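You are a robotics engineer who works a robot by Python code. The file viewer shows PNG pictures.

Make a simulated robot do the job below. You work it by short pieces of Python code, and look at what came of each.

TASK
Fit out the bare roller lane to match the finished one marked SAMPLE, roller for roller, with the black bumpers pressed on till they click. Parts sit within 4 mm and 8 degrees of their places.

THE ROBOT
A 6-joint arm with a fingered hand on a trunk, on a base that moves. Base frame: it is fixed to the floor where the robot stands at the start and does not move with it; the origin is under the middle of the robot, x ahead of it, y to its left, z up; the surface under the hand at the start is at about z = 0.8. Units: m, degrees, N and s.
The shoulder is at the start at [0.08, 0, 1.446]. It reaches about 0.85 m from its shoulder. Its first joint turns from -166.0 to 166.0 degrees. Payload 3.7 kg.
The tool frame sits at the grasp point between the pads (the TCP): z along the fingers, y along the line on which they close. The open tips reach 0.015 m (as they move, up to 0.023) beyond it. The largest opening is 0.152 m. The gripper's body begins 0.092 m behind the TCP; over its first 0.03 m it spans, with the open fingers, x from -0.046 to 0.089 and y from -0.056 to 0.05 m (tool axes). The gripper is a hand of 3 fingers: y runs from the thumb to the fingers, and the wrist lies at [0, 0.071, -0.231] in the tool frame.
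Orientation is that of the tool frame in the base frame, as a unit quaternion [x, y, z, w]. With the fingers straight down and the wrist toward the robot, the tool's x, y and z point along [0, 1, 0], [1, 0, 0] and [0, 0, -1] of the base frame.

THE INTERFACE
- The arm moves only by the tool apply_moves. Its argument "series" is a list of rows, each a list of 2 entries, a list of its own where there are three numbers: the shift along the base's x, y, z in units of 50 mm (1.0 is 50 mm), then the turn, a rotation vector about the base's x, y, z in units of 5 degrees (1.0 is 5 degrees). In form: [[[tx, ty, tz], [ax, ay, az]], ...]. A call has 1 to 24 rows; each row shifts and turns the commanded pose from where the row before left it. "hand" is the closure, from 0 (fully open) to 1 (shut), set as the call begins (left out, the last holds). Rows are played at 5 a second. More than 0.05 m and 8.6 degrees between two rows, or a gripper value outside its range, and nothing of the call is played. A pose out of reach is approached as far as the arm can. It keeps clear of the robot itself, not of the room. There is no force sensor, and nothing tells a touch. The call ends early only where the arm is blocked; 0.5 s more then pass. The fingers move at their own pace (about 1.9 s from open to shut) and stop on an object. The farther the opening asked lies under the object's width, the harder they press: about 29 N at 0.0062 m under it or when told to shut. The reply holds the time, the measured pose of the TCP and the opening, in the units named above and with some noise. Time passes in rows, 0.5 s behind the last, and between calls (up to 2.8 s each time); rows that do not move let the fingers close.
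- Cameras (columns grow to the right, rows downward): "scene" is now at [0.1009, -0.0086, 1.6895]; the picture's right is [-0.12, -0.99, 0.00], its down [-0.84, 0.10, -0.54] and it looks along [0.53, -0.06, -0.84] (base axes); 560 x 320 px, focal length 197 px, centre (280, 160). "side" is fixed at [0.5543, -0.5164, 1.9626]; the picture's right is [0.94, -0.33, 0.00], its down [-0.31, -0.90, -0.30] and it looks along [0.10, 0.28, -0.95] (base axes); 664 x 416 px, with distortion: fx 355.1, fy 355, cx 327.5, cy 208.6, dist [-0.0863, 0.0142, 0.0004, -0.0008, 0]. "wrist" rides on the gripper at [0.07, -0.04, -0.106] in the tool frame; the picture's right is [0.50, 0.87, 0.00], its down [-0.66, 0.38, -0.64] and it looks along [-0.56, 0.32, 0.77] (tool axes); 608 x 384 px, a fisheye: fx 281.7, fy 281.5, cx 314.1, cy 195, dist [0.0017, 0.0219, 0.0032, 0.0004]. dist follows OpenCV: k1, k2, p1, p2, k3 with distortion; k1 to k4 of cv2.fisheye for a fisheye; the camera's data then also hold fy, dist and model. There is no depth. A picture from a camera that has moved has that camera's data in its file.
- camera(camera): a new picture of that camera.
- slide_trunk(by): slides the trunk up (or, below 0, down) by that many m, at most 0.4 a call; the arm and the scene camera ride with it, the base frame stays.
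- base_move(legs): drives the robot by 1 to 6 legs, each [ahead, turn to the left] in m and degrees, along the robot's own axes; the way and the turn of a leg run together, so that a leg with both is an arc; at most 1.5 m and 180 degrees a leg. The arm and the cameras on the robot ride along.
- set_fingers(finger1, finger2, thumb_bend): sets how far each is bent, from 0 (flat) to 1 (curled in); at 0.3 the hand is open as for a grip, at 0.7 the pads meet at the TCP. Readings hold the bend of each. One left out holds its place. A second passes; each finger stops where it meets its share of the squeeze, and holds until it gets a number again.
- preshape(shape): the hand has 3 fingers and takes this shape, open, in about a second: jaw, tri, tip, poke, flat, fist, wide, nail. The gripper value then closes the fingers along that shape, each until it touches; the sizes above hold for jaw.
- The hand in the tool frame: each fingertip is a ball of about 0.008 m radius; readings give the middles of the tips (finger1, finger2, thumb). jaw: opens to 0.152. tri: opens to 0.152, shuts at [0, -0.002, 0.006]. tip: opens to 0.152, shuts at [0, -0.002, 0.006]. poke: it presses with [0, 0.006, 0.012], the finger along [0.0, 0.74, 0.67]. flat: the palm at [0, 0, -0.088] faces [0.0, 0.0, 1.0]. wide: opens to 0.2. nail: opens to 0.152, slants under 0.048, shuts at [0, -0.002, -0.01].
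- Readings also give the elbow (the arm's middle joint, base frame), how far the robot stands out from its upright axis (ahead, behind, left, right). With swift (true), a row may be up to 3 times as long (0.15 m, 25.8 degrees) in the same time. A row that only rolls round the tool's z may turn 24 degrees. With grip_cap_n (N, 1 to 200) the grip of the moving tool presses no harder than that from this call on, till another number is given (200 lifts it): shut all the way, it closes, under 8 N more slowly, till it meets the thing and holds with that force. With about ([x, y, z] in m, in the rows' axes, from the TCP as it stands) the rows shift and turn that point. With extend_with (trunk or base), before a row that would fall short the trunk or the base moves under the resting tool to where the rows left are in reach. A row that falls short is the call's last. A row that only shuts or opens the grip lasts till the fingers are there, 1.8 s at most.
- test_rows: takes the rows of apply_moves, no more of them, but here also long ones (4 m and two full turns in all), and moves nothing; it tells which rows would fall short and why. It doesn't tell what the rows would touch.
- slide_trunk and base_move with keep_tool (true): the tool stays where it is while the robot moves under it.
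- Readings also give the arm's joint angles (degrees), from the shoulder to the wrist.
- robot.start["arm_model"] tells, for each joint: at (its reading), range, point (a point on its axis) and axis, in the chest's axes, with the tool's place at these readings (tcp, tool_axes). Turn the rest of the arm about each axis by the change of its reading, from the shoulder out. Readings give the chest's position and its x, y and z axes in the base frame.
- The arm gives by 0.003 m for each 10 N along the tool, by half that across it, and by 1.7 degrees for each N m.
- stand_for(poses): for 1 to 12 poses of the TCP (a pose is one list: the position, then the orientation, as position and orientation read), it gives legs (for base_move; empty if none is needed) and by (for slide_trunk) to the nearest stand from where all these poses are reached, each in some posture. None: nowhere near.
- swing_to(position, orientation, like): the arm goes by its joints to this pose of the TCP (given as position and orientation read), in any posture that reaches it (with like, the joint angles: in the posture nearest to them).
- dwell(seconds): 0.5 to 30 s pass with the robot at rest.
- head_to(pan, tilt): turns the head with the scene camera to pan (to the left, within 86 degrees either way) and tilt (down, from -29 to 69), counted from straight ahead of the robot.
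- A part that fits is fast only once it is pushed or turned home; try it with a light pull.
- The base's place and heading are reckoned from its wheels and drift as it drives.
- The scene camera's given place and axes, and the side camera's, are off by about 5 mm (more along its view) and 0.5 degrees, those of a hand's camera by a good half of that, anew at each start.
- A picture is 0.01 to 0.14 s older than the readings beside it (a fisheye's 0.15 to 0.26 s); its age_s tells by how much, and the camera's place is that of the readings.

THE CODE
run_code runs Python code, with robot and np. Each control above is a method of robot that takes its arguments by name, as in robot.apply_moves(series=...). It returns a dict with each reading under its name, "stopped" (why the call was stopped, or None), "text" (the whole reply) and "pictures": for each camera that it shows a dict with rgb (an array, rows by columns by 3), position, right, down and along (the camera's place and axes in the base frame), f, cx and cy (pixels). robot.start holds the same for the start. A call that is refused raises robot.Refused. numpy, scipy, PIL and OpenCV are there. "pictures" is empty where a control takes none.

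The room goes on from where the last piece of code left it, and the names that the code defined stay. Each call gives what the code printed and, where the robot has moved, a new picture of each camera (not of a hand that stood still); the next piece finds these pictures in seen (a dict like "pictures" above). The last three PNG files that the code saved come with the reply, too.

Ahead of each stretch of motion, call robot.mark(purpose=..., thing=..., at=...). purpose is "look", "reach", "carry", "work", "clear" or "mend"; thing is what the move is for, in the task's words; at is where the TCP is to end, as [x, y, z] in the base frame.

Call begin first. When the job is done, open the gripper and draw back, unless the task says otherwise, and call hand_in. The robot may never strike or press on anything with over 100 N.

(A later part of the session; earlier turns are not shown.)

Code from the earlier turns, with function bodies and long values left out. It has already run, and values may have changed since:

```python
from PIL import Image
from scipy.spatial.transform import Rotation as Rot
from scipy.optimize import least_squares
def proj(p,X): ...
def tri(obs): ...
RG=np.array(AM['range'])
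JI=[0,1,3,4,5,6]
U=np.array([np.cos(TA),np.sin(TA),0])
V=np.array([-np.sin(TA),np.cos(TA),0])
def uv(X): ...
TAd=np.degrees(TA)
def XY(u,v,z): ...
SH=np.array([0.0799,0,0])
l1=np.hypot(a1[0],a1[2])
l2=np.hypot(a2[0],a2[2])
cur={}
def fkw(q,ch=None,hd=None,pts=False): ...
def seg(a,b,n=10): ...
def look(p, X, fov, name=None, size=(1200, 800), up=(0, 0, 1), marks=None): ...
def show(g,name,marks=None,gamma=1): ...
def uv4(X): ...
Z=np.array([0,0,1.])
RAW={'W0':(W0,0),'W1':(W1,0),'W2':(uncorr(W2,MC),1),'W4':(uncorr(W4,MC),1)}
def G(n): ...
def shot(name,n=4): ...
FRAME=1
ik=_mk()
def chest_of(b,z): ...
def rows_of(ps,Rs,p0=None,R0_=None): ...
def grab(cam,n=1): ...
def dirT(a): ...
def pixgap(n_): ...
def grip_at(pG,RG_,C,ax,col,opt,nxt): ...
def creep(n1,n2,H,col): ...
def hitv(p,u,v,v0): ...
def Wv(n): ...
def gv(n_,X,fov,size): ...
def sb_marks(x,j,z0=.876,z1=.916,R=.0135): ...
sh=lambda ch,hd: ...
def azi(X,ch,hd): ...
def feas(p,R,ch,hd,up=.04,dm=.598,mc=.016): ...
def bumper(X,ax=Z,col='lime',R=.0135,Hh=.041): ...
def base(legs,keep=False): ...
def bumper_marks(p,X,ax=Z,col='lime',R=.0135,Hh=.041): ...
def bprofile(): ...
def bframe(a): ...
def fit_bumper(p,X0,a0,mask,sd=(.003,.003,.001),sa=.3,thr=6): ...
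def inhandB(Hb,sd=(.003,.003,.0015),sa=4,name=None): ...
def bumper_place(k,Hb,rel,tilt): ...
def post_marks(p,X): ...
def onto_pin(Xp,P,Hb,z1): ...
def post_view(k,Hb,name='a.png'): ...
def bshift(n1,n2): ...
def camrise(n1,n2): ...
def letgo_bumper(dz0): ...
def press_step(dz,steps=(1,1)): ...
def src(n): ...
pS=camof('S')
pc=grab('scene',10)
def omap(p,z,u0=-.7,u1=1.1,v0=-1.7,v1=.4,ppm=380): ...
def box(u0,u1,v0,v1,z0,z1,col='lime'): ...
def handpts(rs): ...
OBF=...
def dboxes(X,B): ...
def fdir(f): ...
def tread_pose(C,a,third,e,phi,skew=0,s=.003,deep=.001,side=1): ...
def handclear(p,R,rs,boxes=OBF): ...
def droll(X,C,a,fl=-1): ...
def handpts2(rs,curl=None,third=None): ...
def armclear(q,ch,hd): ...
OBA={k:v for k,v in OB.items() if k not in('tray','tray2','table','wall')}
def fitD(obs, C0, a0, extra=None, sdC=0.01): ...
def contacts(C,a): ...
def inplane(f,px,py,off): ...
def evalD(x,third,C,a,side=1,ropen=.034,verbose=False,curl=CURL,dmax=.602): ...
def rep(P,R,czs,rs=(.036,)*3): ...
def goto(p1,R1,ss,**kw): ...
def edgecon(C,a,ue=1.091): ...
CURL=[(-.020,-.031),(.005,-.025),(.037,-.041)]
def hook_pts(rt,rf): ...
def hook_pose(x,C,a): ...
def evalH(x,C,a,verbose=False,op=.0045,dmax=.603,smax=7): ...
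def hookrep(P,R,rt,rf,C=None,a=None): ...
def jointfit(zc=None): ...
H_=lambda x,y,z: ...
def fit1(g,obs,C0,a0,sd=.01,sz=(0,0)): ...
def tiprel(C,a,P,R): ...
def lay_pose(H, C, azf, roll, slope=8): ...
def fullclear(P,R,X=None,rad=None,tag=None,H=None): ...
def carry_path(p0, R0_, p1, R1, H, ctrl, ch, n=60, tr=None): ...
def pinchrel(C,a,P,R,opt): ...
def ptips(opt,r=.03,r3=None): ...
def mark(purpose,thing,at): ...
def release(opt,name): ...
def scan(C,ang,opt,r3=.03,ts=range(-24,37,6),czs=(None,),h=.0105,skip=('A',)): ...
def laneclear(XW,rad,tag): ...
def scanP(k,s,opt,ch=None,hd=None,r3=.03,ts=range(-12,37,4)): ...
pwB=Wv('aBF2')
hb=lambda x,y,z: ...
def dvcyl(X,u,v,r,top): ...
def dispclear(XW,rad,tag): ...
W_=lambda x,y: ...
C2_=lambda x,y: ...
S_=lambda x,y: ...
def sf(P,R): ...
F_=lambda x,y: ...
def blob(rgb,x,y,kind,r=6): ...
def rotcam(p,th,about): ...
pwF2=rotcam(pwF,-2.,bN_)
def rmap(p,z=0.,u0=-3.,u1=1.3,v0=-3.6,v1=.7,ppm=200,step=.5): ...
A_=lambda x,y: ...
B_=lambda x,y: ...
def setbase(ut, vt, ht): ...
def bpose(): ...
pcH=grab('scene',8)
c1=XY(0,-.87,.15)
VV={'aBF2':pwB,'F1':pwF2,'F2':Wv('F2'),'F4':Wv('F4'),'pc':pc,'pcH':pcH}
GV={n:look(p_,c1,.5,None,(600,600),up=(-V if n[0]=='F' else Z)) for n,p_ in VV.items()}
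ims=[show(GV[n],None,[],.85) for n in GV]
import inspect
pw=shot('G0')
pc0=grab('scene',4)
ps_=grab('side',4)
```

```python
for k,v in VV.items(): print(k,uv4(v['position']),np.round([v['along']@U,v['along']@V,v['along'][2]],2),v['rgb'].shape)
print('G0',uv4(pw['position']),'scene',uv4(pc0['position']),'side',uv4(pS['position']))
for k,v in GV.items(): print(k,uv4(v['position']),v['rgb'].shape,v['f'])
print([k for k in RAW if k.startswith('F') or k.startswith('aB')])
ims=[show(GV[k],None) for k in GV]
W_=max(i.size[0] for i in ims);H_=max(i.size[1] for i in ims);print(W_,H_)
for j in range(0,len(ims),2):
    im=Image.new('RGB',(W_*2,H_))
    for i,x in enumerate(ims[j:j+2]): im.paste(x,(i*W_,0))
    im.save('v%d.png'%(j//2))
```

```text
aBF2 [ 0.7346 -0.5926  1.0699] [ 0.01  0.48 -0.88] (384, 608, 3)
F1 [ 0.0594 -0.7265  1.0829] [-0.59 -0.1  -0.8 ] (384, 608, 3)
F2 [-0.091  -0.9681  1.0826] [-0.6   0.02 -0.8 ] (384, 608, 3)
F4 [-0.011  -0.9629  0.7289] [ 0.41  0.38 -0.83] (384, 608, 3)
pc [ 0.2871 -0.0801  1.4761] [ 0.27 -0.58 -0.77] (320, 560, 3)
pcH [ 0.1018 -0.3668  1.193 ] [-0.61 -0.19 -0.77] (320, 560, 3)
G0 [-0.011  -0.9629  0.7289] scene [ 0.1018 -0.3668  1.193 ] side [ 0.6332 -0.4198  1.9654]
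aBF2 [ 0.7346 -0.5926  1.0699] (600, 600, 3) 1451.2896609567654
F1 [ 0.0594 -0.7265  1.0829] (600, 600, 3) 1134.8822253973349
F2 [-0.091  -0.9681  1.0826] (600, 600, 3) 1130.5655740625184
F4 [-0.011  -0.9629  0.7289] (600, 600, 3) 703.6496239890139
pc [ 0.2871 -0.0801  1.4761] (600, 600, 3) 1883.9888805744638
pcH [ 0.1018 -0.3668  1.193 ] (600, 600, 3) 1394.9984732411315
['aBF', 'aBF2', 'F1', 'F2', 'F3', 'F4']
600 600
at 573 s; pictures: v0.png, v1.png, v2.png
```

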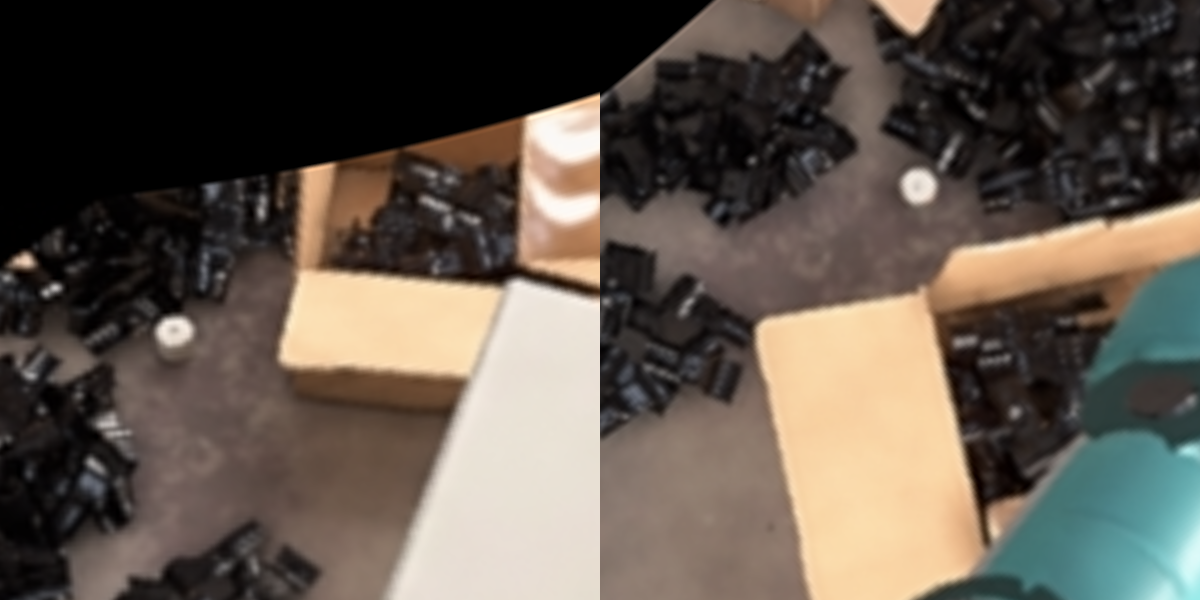

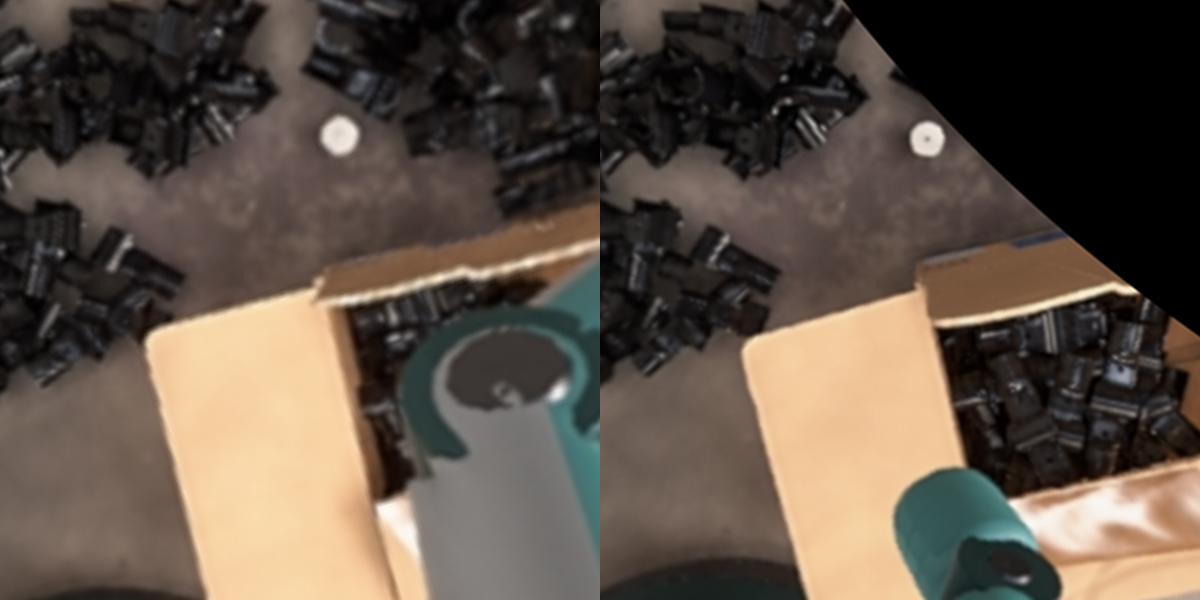

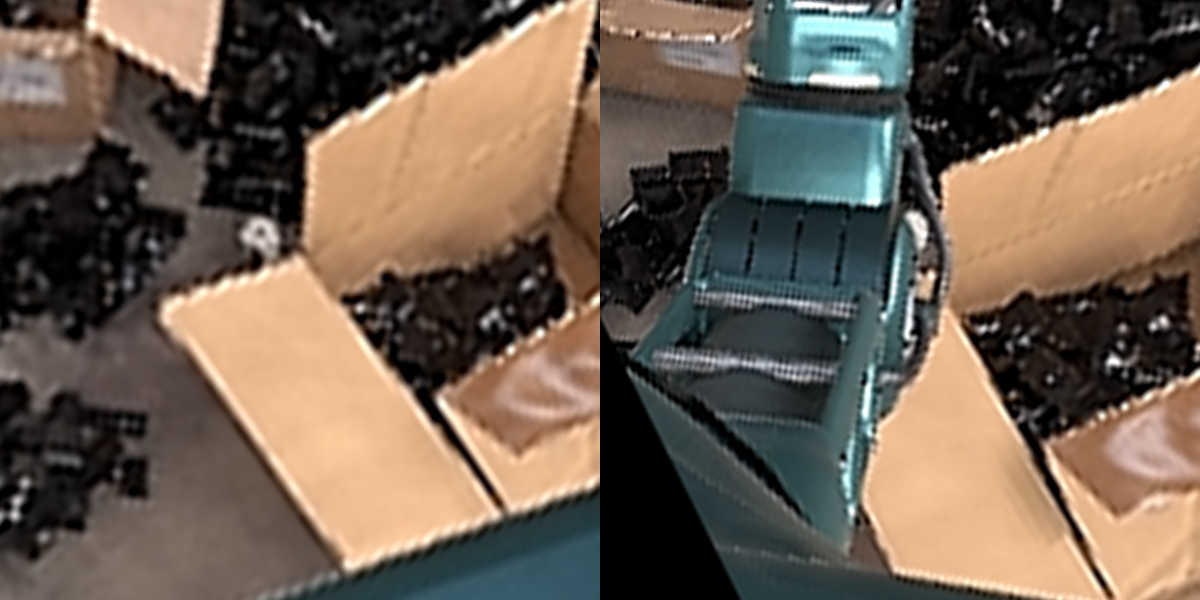

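```python
OBS={'A':{'aBF2':(281,361),'F1':(156,324),'F2':(146,340),'F4':(142,345),'pc':(160,308)},
'Bc':{'aBF2':(300,271),'F1':(325,290),'F2':(317,286),'F4':(317,286),'pc':(302,255)},
'T':{'F1':(348,250),'F2':(326,303),'F4':(334,324),'pc':(308,147),'pcH':(343,170)},
'rol':{'aBF2':(174,335),'F1':(318,186),'F2':(339,135),'F4':(327,139),'pc':(259,234)},
'bot':{'aBF2':(298,394),'F2':(322,271),'F4':(318,265)},
'P2t':{'F1':(257,148),'F2':(275,88),'F4':(268,95)},
'P1t':{'F2':(186,283),'F4':(180,273),'aBF2':(255,522)},
'Tm':{'F1':(507,220),'F2':(468,270),'F4':(520,286)},
'N':{'pc':(439,399),'pcH':(447,444),'F2':(377,502),'F1':(388,503)}}
free=['aBF2','F1','pc'];PN=list(OBS)
def mv(p,x):
    Q=Rot.from_euler('z',x[2]).as_matrix();q=dict(p);c=p['position'];q['position']=c+[x[0],x[1],x[3]]
    for k in('right','down','along'): q[k]=Q@p[k]
    return q
X0_=[tri([(GV[k],*o) for k,o in OBS[n].items()])[0] for n in PN]
def f_(x):
    o=[];cams={k:(mv(GV[k],x[4*free.index(k):4*free.index(k)+4]) if k in free else GV[k]) for k in GV}
    for i,n in enumerate(PN):
        for k,ob in OBS[n].items(): o+=list((proj(cams[k],x[12+3*i:15+3*i])-ob)/3)
    o+=list((x[:12].reshape(3,4)/[.02,.02,.02,.003]).ravel());o.append((x[12+3*PN.index('bot')+2])/.003);o.append((x[12+3*PN.index('rol')+2]-.025)/.004)
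    return np.array(o)
r_=least_squares(f_,np.r_[np.zeros(12),np.ravel(X0_)]);print(r_.x[:12].reshape(3,4).round(4),np.sqrt(np.mean(r_.fun**2)))
KP={n:r_.x[12+3*i:15+3*i] for i,n in enumerate(PN)}
for n in KP: print(n,uv4(KP[n]))
print(r_.fun.round(1))
print('SH',SH,'WR',WR,l1,l2,RG)
print(uv4(cur['ch']),cur['hd']-TAd)
```

```text
[[-0.0043 -0.0049  0.0023  0.0004]
 [-0.0046 -0.0052  0.0185  0.0011]
 [-0.0061  0.0151  0.0002  0.0002]] 1.0094581524870014
A [ 0.1141 -0.8459  0.221 ]
Bc [-0.0173 -0.8836  0.1712]
T [-0.0279 -0.885   0.319 ]
rol [-0.0238 -1.0101  0.0245]
bot [-0.012  -0.8831  0.002 ]
P2t [ 0.0369 -1.056  -0.0122]
P1t [ 0.1265 -0.871   0.0015]
Tm [-0.1293 -0.9086  0.332 ]
N [-0.0726 -0.7104  0.1891]
[ 0.8  0.2 -0.5 -0.6  0.1 -0.5  0.8  0.6 -0.6 -0.3 -0.3 -0.6 -1.1 -0.4
  0.6  0.1  1.4  0.5 -1.   0.8  2.2  0.9 -3.1  0.4  2.6 -1.2  1.  -0.6
 -3.2  1.   0.1 -0.6 -0.1 -0.7 -0.1  0.4 -0.1 -0.3  0.   0.8 -0.1  0.8
  1.8 -0.1 -1.2  0.  -0.7 -0.5  1.   0.6 -0.4 -0.1 -0.2 -0.4  0.5  1.1
 -0.6  0.1 -1.  -0.   0.1  0.8  0.8 -0.6  0.6 -0.5 -4.1  0.1  2.6  0.2
  0.9  0.9 -0.2 -0.2  0.1  0.1 -0.2 -0.3  0.9  0.4 -0.3  0.8  0.   0.1
  0.7 -0.1]
Traceback (most recent call last):
  File "code289", line 26, in <module>
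    print('SH',SH,'WR',WR,l1,l2,RG)
                       ^^
NameError: name 'WR' is not defined
at 573 s; pictures: none, as the robot has not moved
```

```python
cv=inspect.getclosurevars(ik);print({k:v for k,v in cv.nonlocals.items()});print(RG)
print(uv4(cur['ch']),cur['hd']-TAd,bpose())
am=robot.start['arm_model'];print(am)
print(CURL)
```

```text
{'R_z': array([[ 1.80514147e-04,  7.65969830e-01,  6.42876494e-01],
       [ 9.99999980e-01, -1.94426610e-04, -4.91373173e-05],
       [ 8.73545948e-05,  6.42876490e-01, -7.65969850e-01]]), 'SH': array([0.0799, 0.    , 0.    ]), 'WR': array([ 2.08629549e-06,  7.06998948e-02, -2.30600088e-01]), 'l1': np.float64(0.3430501208493188), 'l2': np.float64(0.264052055739545), 'o1': np.float64(0.10222760732427566), 'o2': np.float64(-0.13300071635447125)}
[[-164.  164.]
 [ -66.  124.]
 [   0.    0.]
 [   2.  147.]
 [-164.  164.]
 [-115.   55.]
 [-172.  172.]]
[ 0.1812 -0.3134  0.9403] -97.8 [  0.18407753  -0.31541633 -97.8       ]
{'at': [7.03, 49.92, 0.0, 25.54, -4.99, -115.17, -7.53], 'range': [[-164.0, 164.0], [-66.0, 124.0], [0.0, 0.0], [2.0, 147.0], [-164.0, 164.0], [-115.0, 55.0], [-172.0, 172.0]], 'point': [[0.0799, 0.0, 0.0983], [0.0799, 0.0, 0.0001], [0.1577, -0.0096, -0.0659], [0.3615, -0.0347, -0.1929], [0.4332, -0.0436, -0.2478], [0.6042, -0.0647, -0.2925], [0.5592, -0.0647, -0.3461]], 'axis': [[0.0, 0.0, -1.0], [-0.1225, -0.9925, 0.0], [0.0, 0.0, 0.0], [-0.1225, -0.9925, 0.0], [0.9607, -0.1185, -0.251], [-0.1003, -0.9914, 0.0842], [-0.6428, 0.0, -0.766]], 'slides': [False, False, False, False, False, False, False], 'tcp': [0.5335, -0.0647, -0.5231], 'tool_axes': [[0.0, 1.0, 0.0], [1.0, 0.0, 0.0], [0.0, 0.0, -1.0]]}
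[(-0.02, -0.031), (0.005, -0.025), (0.037, -0.041)]
at 573 s; pictures: none, as the robot has not moved
```

```python
pw=grab('wrist',8);RAW['G0']=(pw,FRAME);pw=Wv('G0')
g1=look(pw,XY(.52,-.5,.2),1.1,None,(1100,900),up=Z)
mk=[(np.array([XY(.498,-.63,z),XY(.498,.1,z)]),'yellow') for z in(0,.24)]+[(np.array([XY(.498,-.63,0),XY(.498,-.63,.797)]),'yellow')]
show(g1,'a.png',mk,.8)
g2=look(pS if False else {**pS,'rgb':ps_['rgb']},XY(.25,-.45,.22),1.0,None,(1100,900),up=U);show(g2,'b.png',None,.9)
print(uv4(pw['position']))
```

```text
[-0.011  -0.9629  0.7289]
at 573 s; pictures: a.png, b.png
```

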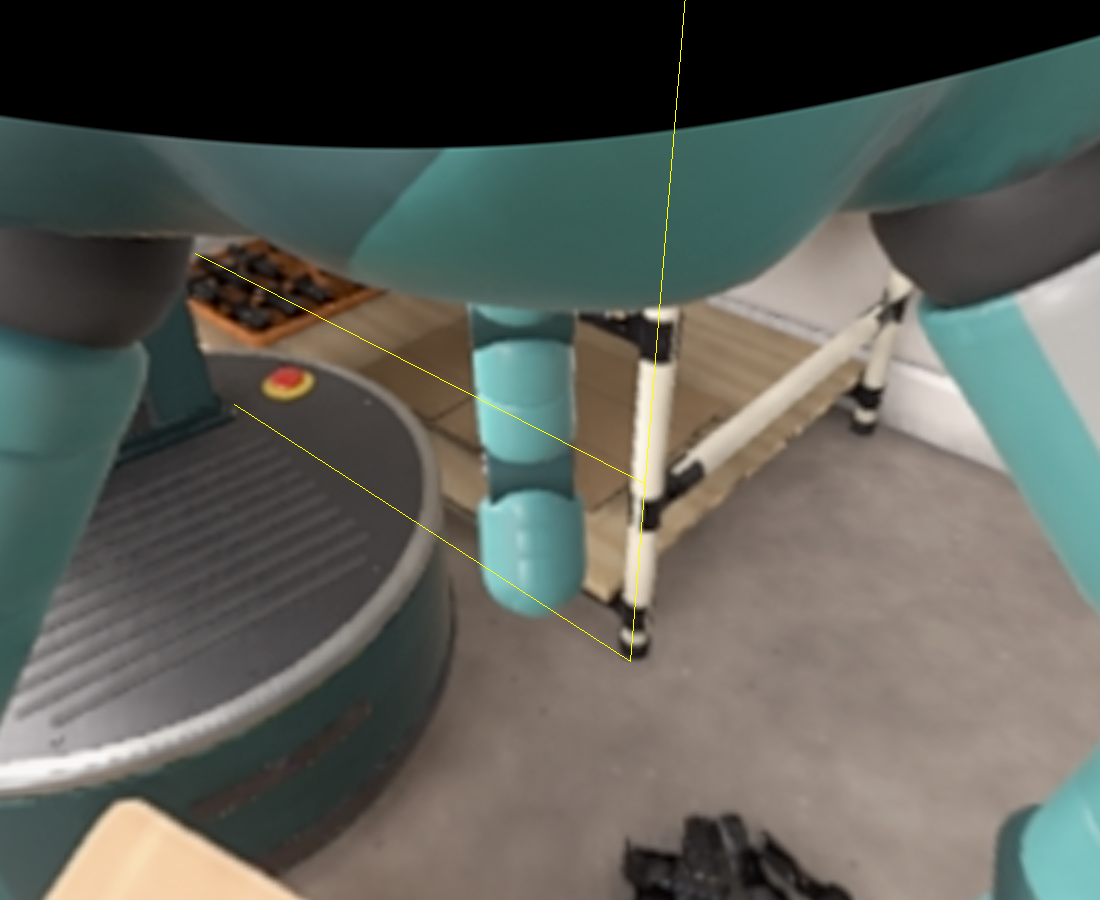

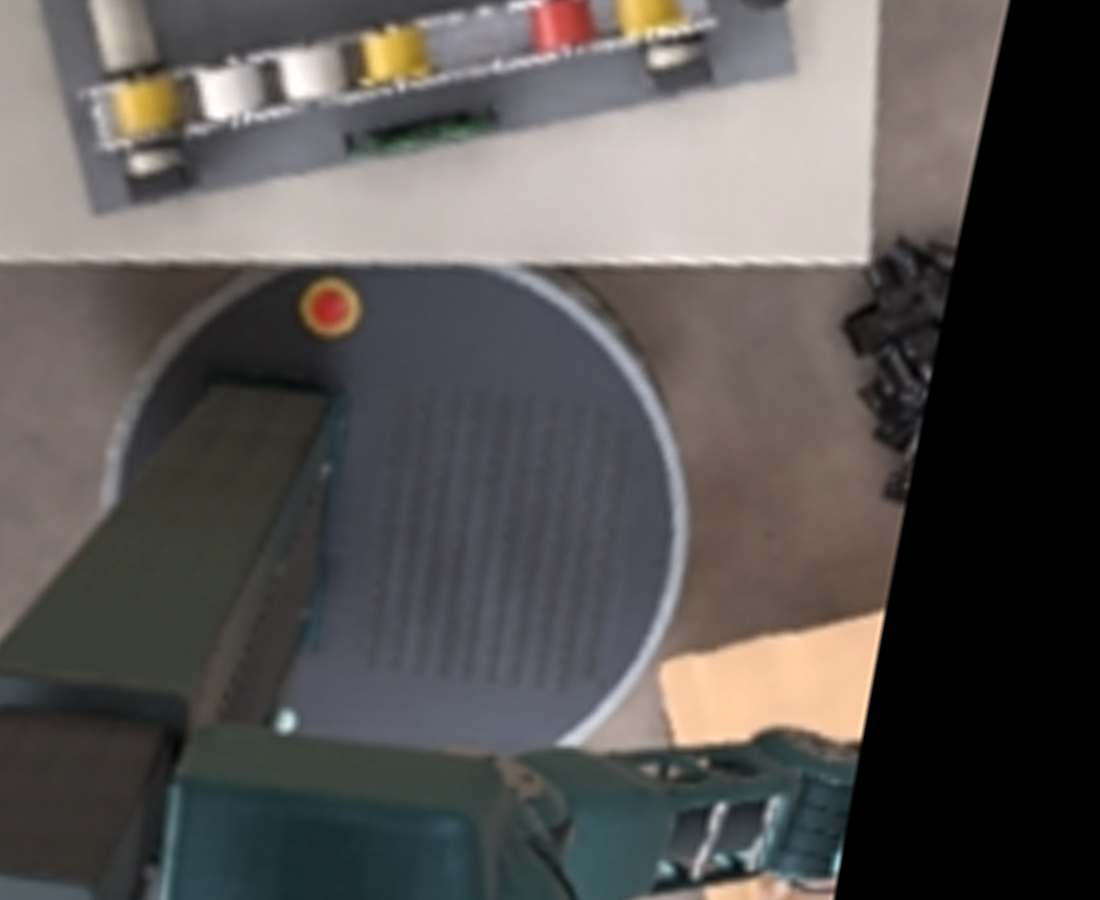

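```python
import linecache
print(list(RAW))
c0=XY(.995,-.45,.825);cands=[]
for n in RAW:
    try: p_=Wv(n)
    except Exception: continue
    ok=True
    for X_ in (XY(1.0,-.29,.82),XY(.95,-.61,.85),XY(1.07,-.49,.85)):
        w=proj(p_,X_);ok&=bool(15<w[0]<593 and 10<w[1]<374 and (X_-p_['position'])@p_['along']>.1*np.linalg.norm(X_-p_['position']))
    if ok: cands.append((round(float(np.linalg.norm(c0-p_['position'])),3),n,uv(p_['position']).tolist(),RAW[n][1]))
cands.sort();print(cands[:30])
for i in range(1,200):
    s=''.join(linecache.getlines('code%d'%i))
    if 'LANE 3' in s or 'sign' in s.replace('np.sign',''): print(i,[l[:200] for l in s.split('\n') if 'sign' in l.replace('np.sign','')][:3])
```

```text
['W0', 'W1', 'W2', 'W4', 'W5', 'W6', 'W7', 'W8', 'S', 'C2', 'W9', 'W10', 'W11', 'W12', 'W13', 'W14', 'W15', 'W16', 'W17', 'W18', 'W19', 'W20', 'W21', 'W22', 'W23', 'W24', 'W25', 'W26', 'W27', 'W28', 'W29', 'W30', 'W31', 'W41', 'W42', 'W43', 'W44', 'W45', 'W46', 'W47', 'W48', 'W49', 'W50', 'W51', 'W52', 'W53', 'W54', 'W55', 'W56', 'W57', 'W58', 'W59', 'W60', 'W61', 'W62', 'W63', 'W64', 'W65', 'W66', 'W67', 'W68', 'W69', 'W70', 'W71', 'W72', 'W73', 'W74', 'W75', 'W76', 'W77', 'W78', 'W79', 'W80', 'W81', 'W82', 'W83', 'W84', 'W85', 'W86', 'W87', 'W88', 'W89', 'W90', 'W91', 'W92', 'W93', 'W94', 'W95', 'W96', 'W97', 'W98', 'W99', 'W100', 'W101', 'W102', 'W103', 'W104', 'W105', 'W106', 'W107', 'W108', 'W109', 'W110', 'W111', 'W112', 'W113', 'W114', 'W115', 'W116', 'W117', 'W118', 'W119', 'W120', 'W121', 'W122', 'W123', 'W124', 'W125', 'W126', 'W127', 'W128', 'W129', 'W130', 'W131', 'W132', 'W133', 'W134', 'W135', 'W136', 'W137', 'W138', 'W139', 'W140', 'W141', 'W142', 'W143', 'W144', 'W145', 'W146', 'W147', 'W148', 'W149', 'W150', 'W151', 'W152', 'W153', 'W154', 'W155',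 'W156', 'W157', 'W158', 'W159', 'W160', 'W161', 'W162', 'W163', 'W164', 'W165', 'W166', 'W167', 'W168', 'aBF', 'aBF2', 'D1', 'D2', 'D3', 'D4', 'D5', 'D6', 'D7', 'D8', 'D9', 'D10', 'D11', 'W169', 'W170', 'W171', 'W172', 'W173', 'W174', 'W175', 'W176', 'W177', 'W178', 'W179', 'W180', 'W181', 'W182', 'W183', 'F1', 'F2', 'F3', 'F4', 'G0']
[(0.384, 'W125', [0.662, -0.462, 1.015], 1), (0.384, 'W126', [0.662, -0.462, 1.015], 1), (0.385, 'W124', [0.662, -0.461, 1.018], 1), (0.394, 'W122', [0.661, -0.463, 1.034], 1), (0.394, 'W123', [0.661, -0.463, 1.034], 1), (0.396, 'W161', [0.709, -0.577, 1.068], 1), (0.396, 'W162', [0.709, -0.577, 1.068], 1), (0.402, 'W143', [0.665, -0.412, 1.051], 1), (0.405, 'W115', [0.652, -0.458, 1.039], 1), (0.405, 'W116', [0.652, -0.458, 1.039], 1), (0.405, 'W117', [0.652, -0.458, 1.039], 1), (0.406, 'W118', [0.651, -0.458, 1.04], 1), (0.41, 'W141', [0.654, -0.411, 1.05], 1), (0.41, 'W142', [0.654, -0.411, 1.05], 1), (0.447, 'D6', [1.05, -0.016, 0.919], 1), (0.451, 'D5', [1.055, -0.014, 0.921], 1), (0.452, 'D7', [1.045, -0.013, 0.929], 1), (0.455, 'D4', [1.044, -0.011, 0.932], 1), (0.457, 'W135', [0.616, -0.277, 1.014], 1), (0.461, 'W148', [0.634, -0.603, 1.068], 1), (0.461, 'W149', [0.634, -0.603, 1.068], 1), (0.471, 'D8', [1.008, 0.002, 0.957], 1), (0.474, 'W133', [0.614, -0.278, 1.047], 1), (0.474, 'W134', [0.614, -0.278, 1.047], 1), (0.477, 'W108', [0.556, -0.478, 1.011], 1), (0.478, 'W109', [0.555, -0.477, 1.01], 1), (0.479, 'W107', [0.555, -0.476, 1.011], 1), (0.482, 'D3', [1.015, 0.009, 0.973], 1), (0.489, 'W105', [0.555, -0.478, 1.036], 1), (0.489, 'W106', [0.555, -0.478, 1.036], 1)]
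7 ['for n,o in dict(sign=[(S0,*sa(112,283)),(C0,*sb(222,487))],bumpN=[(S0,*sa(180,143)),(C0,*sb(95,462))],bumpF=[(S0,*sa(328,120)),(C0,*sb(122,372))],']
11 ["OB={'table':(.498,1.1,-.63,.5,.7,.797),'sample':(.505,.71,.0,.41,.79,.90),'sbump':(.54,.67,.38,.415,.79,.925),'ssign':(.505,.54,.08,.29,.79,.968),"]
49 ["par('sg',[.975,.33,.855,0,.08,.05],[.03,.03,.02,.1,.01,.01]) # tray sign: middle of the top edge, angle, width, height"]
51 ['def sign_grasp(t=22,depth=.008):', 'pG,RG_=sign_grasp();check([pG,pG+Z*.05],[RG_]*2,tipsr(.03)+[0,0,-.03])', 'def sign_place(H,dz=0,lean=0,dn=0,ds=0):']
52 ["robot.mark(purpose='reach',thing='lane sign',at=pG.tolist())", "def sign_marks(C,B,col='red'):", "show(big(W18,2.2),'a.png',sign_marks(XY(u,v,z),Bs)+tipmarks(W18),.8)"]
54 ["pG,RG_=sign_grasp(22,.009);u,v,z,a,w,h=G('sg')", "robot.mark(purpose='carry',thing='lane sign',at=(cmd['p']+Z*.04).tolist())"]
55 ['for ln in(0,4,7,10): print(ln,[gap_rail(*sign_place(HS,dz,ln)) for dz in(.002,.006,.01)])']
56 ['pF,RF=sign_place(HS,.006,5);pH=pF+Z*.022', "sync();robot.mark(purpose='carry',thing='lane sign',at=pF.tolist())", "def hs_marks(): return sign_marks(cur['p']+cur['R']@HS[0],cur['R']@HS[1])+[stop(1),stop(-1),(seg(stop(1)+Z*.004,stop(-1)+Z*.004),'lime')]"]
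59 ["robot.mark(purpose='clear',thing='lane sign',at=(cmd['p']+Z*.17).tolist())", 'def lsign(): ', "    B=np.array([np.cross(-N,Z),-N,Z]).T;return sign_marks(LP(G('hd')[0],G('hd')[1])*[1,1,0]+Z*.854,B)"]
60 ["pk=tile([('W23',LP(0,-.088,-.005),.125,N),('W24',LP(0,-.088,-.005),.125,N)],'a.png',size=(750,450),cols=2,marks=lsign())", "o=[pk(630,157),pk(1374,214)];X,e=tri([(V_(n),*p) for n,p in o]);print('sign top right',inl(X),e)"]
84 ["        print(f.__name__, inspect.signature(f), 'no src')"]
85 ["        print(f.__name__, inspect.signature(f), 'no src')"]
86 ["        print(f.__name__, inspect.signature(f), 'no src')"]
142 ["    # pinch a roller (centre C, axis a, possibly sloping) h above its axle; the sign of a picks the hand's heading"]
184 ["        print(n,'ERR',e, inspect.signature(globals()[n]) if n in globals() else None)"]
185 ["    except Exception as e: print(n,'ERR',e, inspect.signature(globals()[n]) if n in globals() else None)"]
at 573 s; pictures: none, as the robot has not moved
```

```python
print(G('sg'));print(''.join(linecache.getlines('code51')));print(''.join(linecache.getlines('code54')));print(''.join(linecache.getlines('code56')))
c0=XY(.995,-.455,.825)
names=['W125','W161','D6','W135','W143','aBF2']
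DV={n:look(Wv(n),c0,.42 if n!='D6' else .25,None,(800,520),up=Z) for n in names}
ims=[show(DV[n],None,[],.85) for n in DV]
Image.fromarray(np.vstack([np.hstack([np.array(i) for i in ims[:2]]),np.hstack([np.array(i) for i in ims[2:4]]),np.hstack([np.array(i) for i in ims[4:]])])).save('a.png')
pS6={**pS,'rgb':grab('side',16)['rgb']}
DV['S']=look(pS6,c0,.42,None,(1200,780),up=U);show(DV['S'],'b.png',[],.9)
```

```text
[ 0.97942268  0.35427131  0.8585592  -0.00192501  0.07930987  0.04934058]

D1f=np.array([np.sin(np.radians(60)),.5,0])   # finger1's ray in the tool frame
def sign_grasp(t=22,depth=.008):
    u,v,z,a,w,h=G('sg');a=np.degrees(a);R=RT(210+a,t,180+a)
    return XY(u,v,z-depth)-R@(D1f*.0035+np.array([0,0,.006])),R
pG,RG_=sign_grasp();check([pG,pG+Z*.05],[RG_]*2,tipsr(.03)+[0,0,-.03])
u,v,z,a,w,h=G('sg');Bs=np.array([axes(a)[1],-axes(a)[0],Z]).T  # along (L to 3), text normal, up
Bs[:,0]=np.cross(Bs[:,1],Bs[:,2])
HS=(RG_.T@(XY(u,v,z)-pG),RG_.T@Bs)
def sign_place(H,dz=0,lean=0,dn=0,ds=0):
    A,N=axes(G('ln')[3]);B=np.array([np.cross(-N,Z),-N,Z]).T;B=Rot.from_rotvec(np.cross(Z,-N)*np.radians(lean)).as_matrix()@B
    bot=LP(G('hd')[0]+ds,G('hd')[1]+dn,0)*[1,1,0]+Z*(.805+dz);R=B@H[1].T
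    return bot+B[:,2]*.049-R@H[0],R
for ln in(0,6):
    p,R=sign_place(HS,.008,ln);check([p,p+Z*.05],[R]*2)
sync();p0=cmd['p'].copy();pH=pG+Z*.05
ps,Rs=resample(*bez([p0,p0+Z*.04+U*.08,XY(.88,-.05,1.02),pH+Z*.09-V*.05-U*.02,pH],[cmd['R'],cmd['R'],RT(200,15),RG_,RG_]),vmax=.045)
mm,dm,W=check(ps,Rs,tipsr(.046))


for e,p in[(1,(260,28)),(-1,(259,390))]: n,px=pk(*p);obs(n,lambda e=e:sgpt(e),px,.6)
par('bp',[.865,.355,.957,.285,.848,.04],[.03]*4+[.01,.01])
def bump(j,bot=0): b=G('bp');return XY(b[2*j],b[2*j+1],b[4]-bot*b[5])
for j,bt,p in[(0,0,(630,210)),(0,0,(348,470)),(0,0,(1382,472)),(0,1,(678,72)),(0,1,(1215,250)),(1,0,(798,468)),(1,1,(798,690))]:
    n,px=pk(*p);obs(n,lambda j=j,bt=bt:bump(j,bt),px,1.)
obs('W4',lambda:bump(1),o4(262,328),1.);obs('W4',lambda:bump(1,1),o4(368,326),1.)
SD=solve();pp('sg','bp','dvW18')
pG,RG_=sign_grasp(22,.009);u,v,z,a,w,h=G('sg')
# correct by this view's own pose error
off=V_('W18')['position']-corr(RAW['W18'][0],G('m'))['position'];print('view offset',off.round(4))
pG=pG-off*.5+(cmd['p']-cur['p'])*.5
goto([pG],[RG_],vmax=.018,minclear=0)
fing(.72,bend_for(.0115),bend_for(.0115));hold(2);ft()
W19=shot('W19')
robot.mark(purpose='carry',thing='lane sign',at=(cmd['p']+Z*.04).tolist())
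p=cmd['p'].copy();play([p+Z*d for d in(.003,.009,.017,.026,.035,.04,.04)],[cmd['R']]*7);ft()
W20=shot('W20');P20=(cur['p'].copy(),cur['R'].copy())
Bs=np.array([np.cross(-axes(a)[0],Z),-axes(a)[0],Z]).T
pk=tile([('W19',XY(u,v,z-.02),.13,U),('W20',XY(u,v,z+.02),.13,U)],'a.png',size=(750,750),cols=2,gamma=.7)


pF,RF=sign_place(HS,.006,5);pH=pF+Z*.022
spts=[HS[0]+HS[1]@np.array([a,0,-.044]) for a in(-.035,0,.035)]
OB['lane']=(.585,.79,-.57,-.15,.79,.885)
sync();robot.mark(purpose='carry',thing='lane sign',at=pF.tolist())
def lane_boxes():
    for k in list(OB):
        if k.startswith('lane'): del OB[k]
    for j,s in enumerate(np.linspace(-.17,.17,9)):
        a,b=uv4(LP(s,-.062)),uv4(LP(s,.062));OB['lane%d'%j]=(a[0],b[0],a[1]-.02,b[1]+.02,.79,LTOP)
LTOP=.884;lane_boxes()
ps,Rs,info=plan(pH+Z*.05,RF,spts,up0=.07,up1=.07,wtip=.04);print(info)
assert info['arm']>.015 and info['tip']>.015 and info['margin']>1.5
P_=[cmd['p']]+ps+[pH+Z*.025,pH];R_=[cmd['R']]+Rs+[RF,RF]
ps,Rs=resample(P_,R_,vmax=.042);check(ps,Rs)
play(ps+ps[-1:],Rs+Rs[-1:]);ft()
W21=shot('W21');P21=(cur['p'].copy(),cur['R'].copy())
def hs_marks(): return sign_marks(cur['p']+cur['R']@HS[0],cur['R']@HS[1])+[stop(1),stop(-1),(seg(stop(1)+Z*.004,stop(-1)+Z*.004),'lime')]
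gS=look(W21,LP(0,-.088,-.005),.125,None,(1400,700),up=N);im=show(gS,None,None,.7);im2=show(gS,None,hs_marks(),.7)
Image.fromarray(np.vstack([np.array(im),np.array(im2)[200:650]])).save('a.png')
at 573 s; pictures: a.png, b.png
```

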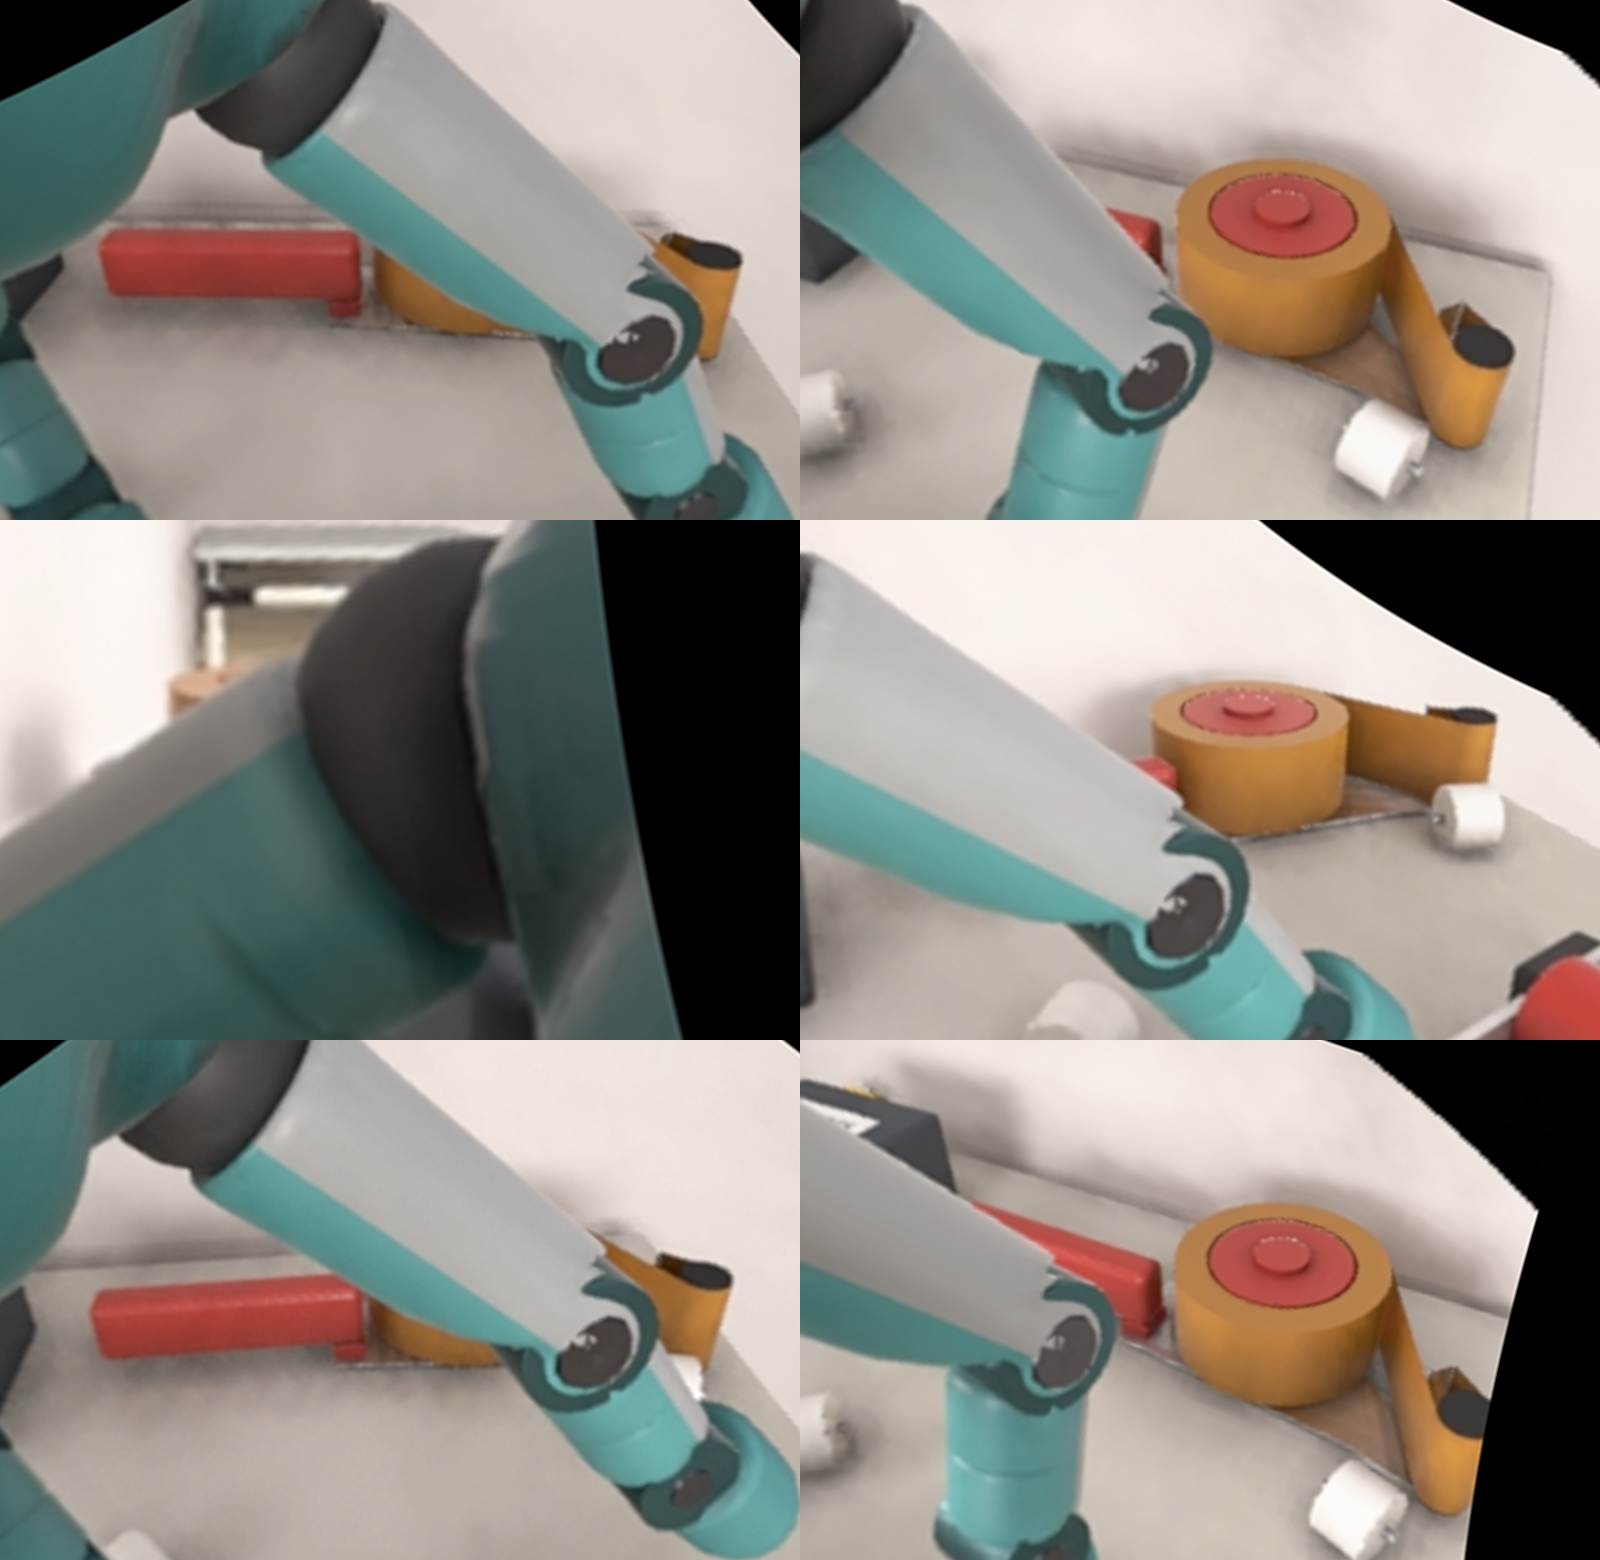

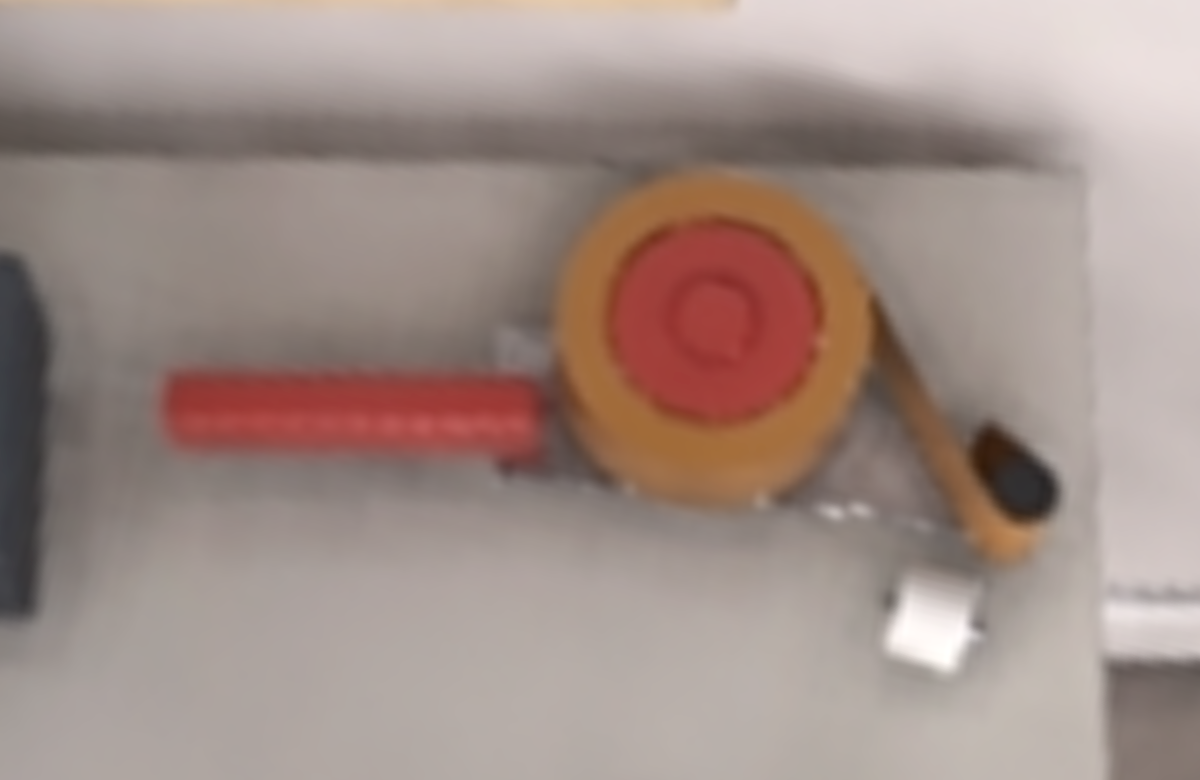

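```python
from scipy.optimize import minimize
def dquad(X,Q):
    # distance from the points X to the flat quad Q (two triangles), by dense edge/inside test
    a,b,c,d=[np.array(x) for x in Q];n=np.cross(c-a,d-b);n/=np.linalg.norm(n);h=(X-(a+b+c+d)/4)@n;ins=np.ones(len(X),bool);e=[]
    for p_,q_ in((a,b),(b,c),(c,d),(d,a)):
        t=q_-p_;ins&=np.cross(t,X-p_)@n>=0;s=np.clip((X-p_)@t/(t@t),0,1);e.append(np.linalg.norm(X-p_-s[:,None]*t,axis=1))
    return np.where(ins,abs(h),np.min(e,0))
cA,cB,cT=KP['A'],KP['Bc'],KP['T'];wd=dirT(104.5);wl=dirT(194.5)
cK=cA+wd*.30;cN=cB+wd*.305;print(uv4(cK),uv4(cN))
QUADS={'flap':[cA,cK,cN,cB],'farflap':[cB,cT+Z*.005,cT+wl*.3+Z*.02,cB+wl*.3],'farwall':[cB,cB+wl*.3,(cB+wl*.3)*[1,1,0],cB*[1,1,0]],'side':[cB,cN,cN*[1,1,0],cB*[1,1,0]]}
def cartclear(XW,rad): return np.min([dquad(XW,Q) for Q in QUADS.values()],0)-rad
def body(q,ch,hd,X,rad):
    p,R,L=fkw(q,ch,hd,True);A_=np.vstack([seg(L[1],L[2],6),seg(L[2],L[4],8)])
    return p,R,np.vstack([p+X@R.T,A_]),np.r_[rad,[.062]*6,[.052]*8]
CF=XY(-.024,-1.01,0)
def best(T,X,rad,tgt,b,mg=.008,seeds=None,cz=.64,extra=None,verbose=True):
    ch,hd=chest_of(b,cz);out=[]
    def Q(x): q=np.zeros(7);q[JI]=x*50;return q
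    def obj(x): p,R,_,_=body(Q(x),ch,hd,X,rad);return np.linalg.norm(p+R@T-tgt)**2*1e3
    def con(x):
        p,R,XW,rr=body(Q(x),ch,hd,X,rad);c=np.r_[cartclear(XW,rr)-mg,XW[:,2]-rr-.002]
        if extra: c=np.r_[c,extra(XW,rr)]
        return c*30
    bd=[((RG[i][0]+2)/50,(RG[i][1]-2)/50) for i in JI];bd[2]=(16/50,140/50)
    for j7 in(seeds or(-160,-100,100,160)):
      for j5 in (0,):
        x0=np.array([5,50,25,j5,-35,j7])/50;r=minimize(obj,x0,constraints=dict(type='ineq',fun=con),bounds=bd,method='SLSQP',options=dict(maxiter=150))
        if con(r.x).min()>-.02: out.append((np.sqrt(r.fun/1e3),Q(r.x)))
    out.sort(key=lambda t:t[0])
    if not out: print('none');return None
    q=out[0][1];p,R,L=fkw(q,ch,hd,True)
    if verbose: print('miss %.1f'%(out[0][0]*1e3),'q',q[JI].round(),'wrist',uv(L[4]),'tcp',uv(p),'tip',uv(p+R@T))
    return q
b_now=bpose()+[-.003,.002,0];b_best=np.array([.218,-.338,-125])
X,rad,tag=handpts([.012,.012,.084])
for b in(b_now,b_best):
    for mg in(0,.008):
        best(np.array([0,-.084,.006]),X,rad,CF+Z*.035,b,mg)
```

```text
[ 0.039  -0.5555  0.221 ] [-0.0937 -0.5883  0.1712]
miss 8.7 q [  8.  46.  16.  -5. -22. 169.] wrist [ 0.039 -0.861  0.278] tcp [-0.014 -0.923  0.051] tip [-0.022 -1.007  0.043]
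miss 13.8 q [   6.   47.   16.  -23.  -26. -146.] wrist [ 0.055 -0.87   0.284] tcp [ 0.021 -0.933  0.053] tip [-0.02  -1.006  0.048]
miss 0.7 q [-20.  46.  16. -10. -22. 170.] wrist [ 0.045 -0.868  0.27 ] tcp [-0.018 -0.926  0.045] tip [-0.024 -1.01   0.036]
miss 128.0 q [-19.  16.  89.  -3. -67.  99.] wrist [ 0.064 -0.779  0.356] tcp [-0.07  -0.87   0.177] tip [-0.028 -0.928  0.133]
at 573 s; pictures: none, as the robot has not moved
```

```python
ch0,hd0=cur['ch'].copy(),cur['hd']
for j7 in(169,-146):
  for q4 in(30,26,24,22,20,18,16):
    q=np.array([8,46-(q4-16)*.43,0,q4,-5 if j7>0 else -23,-22,j7],float);p,R,L=fkw(q,ch0,hd0,True);d=np.linalg.norm(L[4]-L[1]);d=ik(p,R,ch0,hd0)[1]
    if j7<0: continue
    rows=rows_of([p],[R]);t=robot.test_rows(series=rows);print(j7,q4,round(d,4),t['text'][:260].replace('\n',' | '))
```

```text
169 30 0.6009 every row is in reach | fingertips at the last pose, as now bent (base frame): [[-0.194, -0.888, 0.366], [-0.095, -0.914, 0.344], [-0.165, -0.988, 0.366]]
169 26 0.6036 every row is in reach | fingertips at the last pose, as now bent (base frame): [[-0.191, -0.882, 0.361], [-0.092, -0.907, 0.34], [-0.162, -0.982, 0.357]]
169 24 0.6046 every row is in reach | fingertips at the last pose, as now bent (base frame): [[-0.189, -0.879, 0.359], [-0.091, -0.904, 0.338], [-0.161, -0.979, 0.354]]
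169 22 0.6055 every row is in reach | fingertips at the last pose, as now bent (base frame): [[-0.188, -0.876, 0.357], [-0.089, -0.9, 0.336], [-0.159, -0.975, 0.35]]
169 20 0.6062 every row is in reach | fingertips at the last pose, as now bent (base frame): [[-0.186, -0.872, 0.355], [-0.087, -0.896, 0.335], [-0.157, -0.972, 0.347]]
169 18 0.6067 every row is in reach | fingertips at the last pose, as now bent (base frame): [[-0.185, -0.868, 0.353], [-0.085, -0.892, 0.334], [-0.156, -0.968, 0.344]]
169 16 0.607 every row is in reach | fingertips at the last pose, as now bent (base frame): [[-0.183, -0.865, 0.352], [-0.083, -0.888, 0.333], [-0.154, -0.964, 0.341]]
at 573 s; pictures: scene, wrist, side
```

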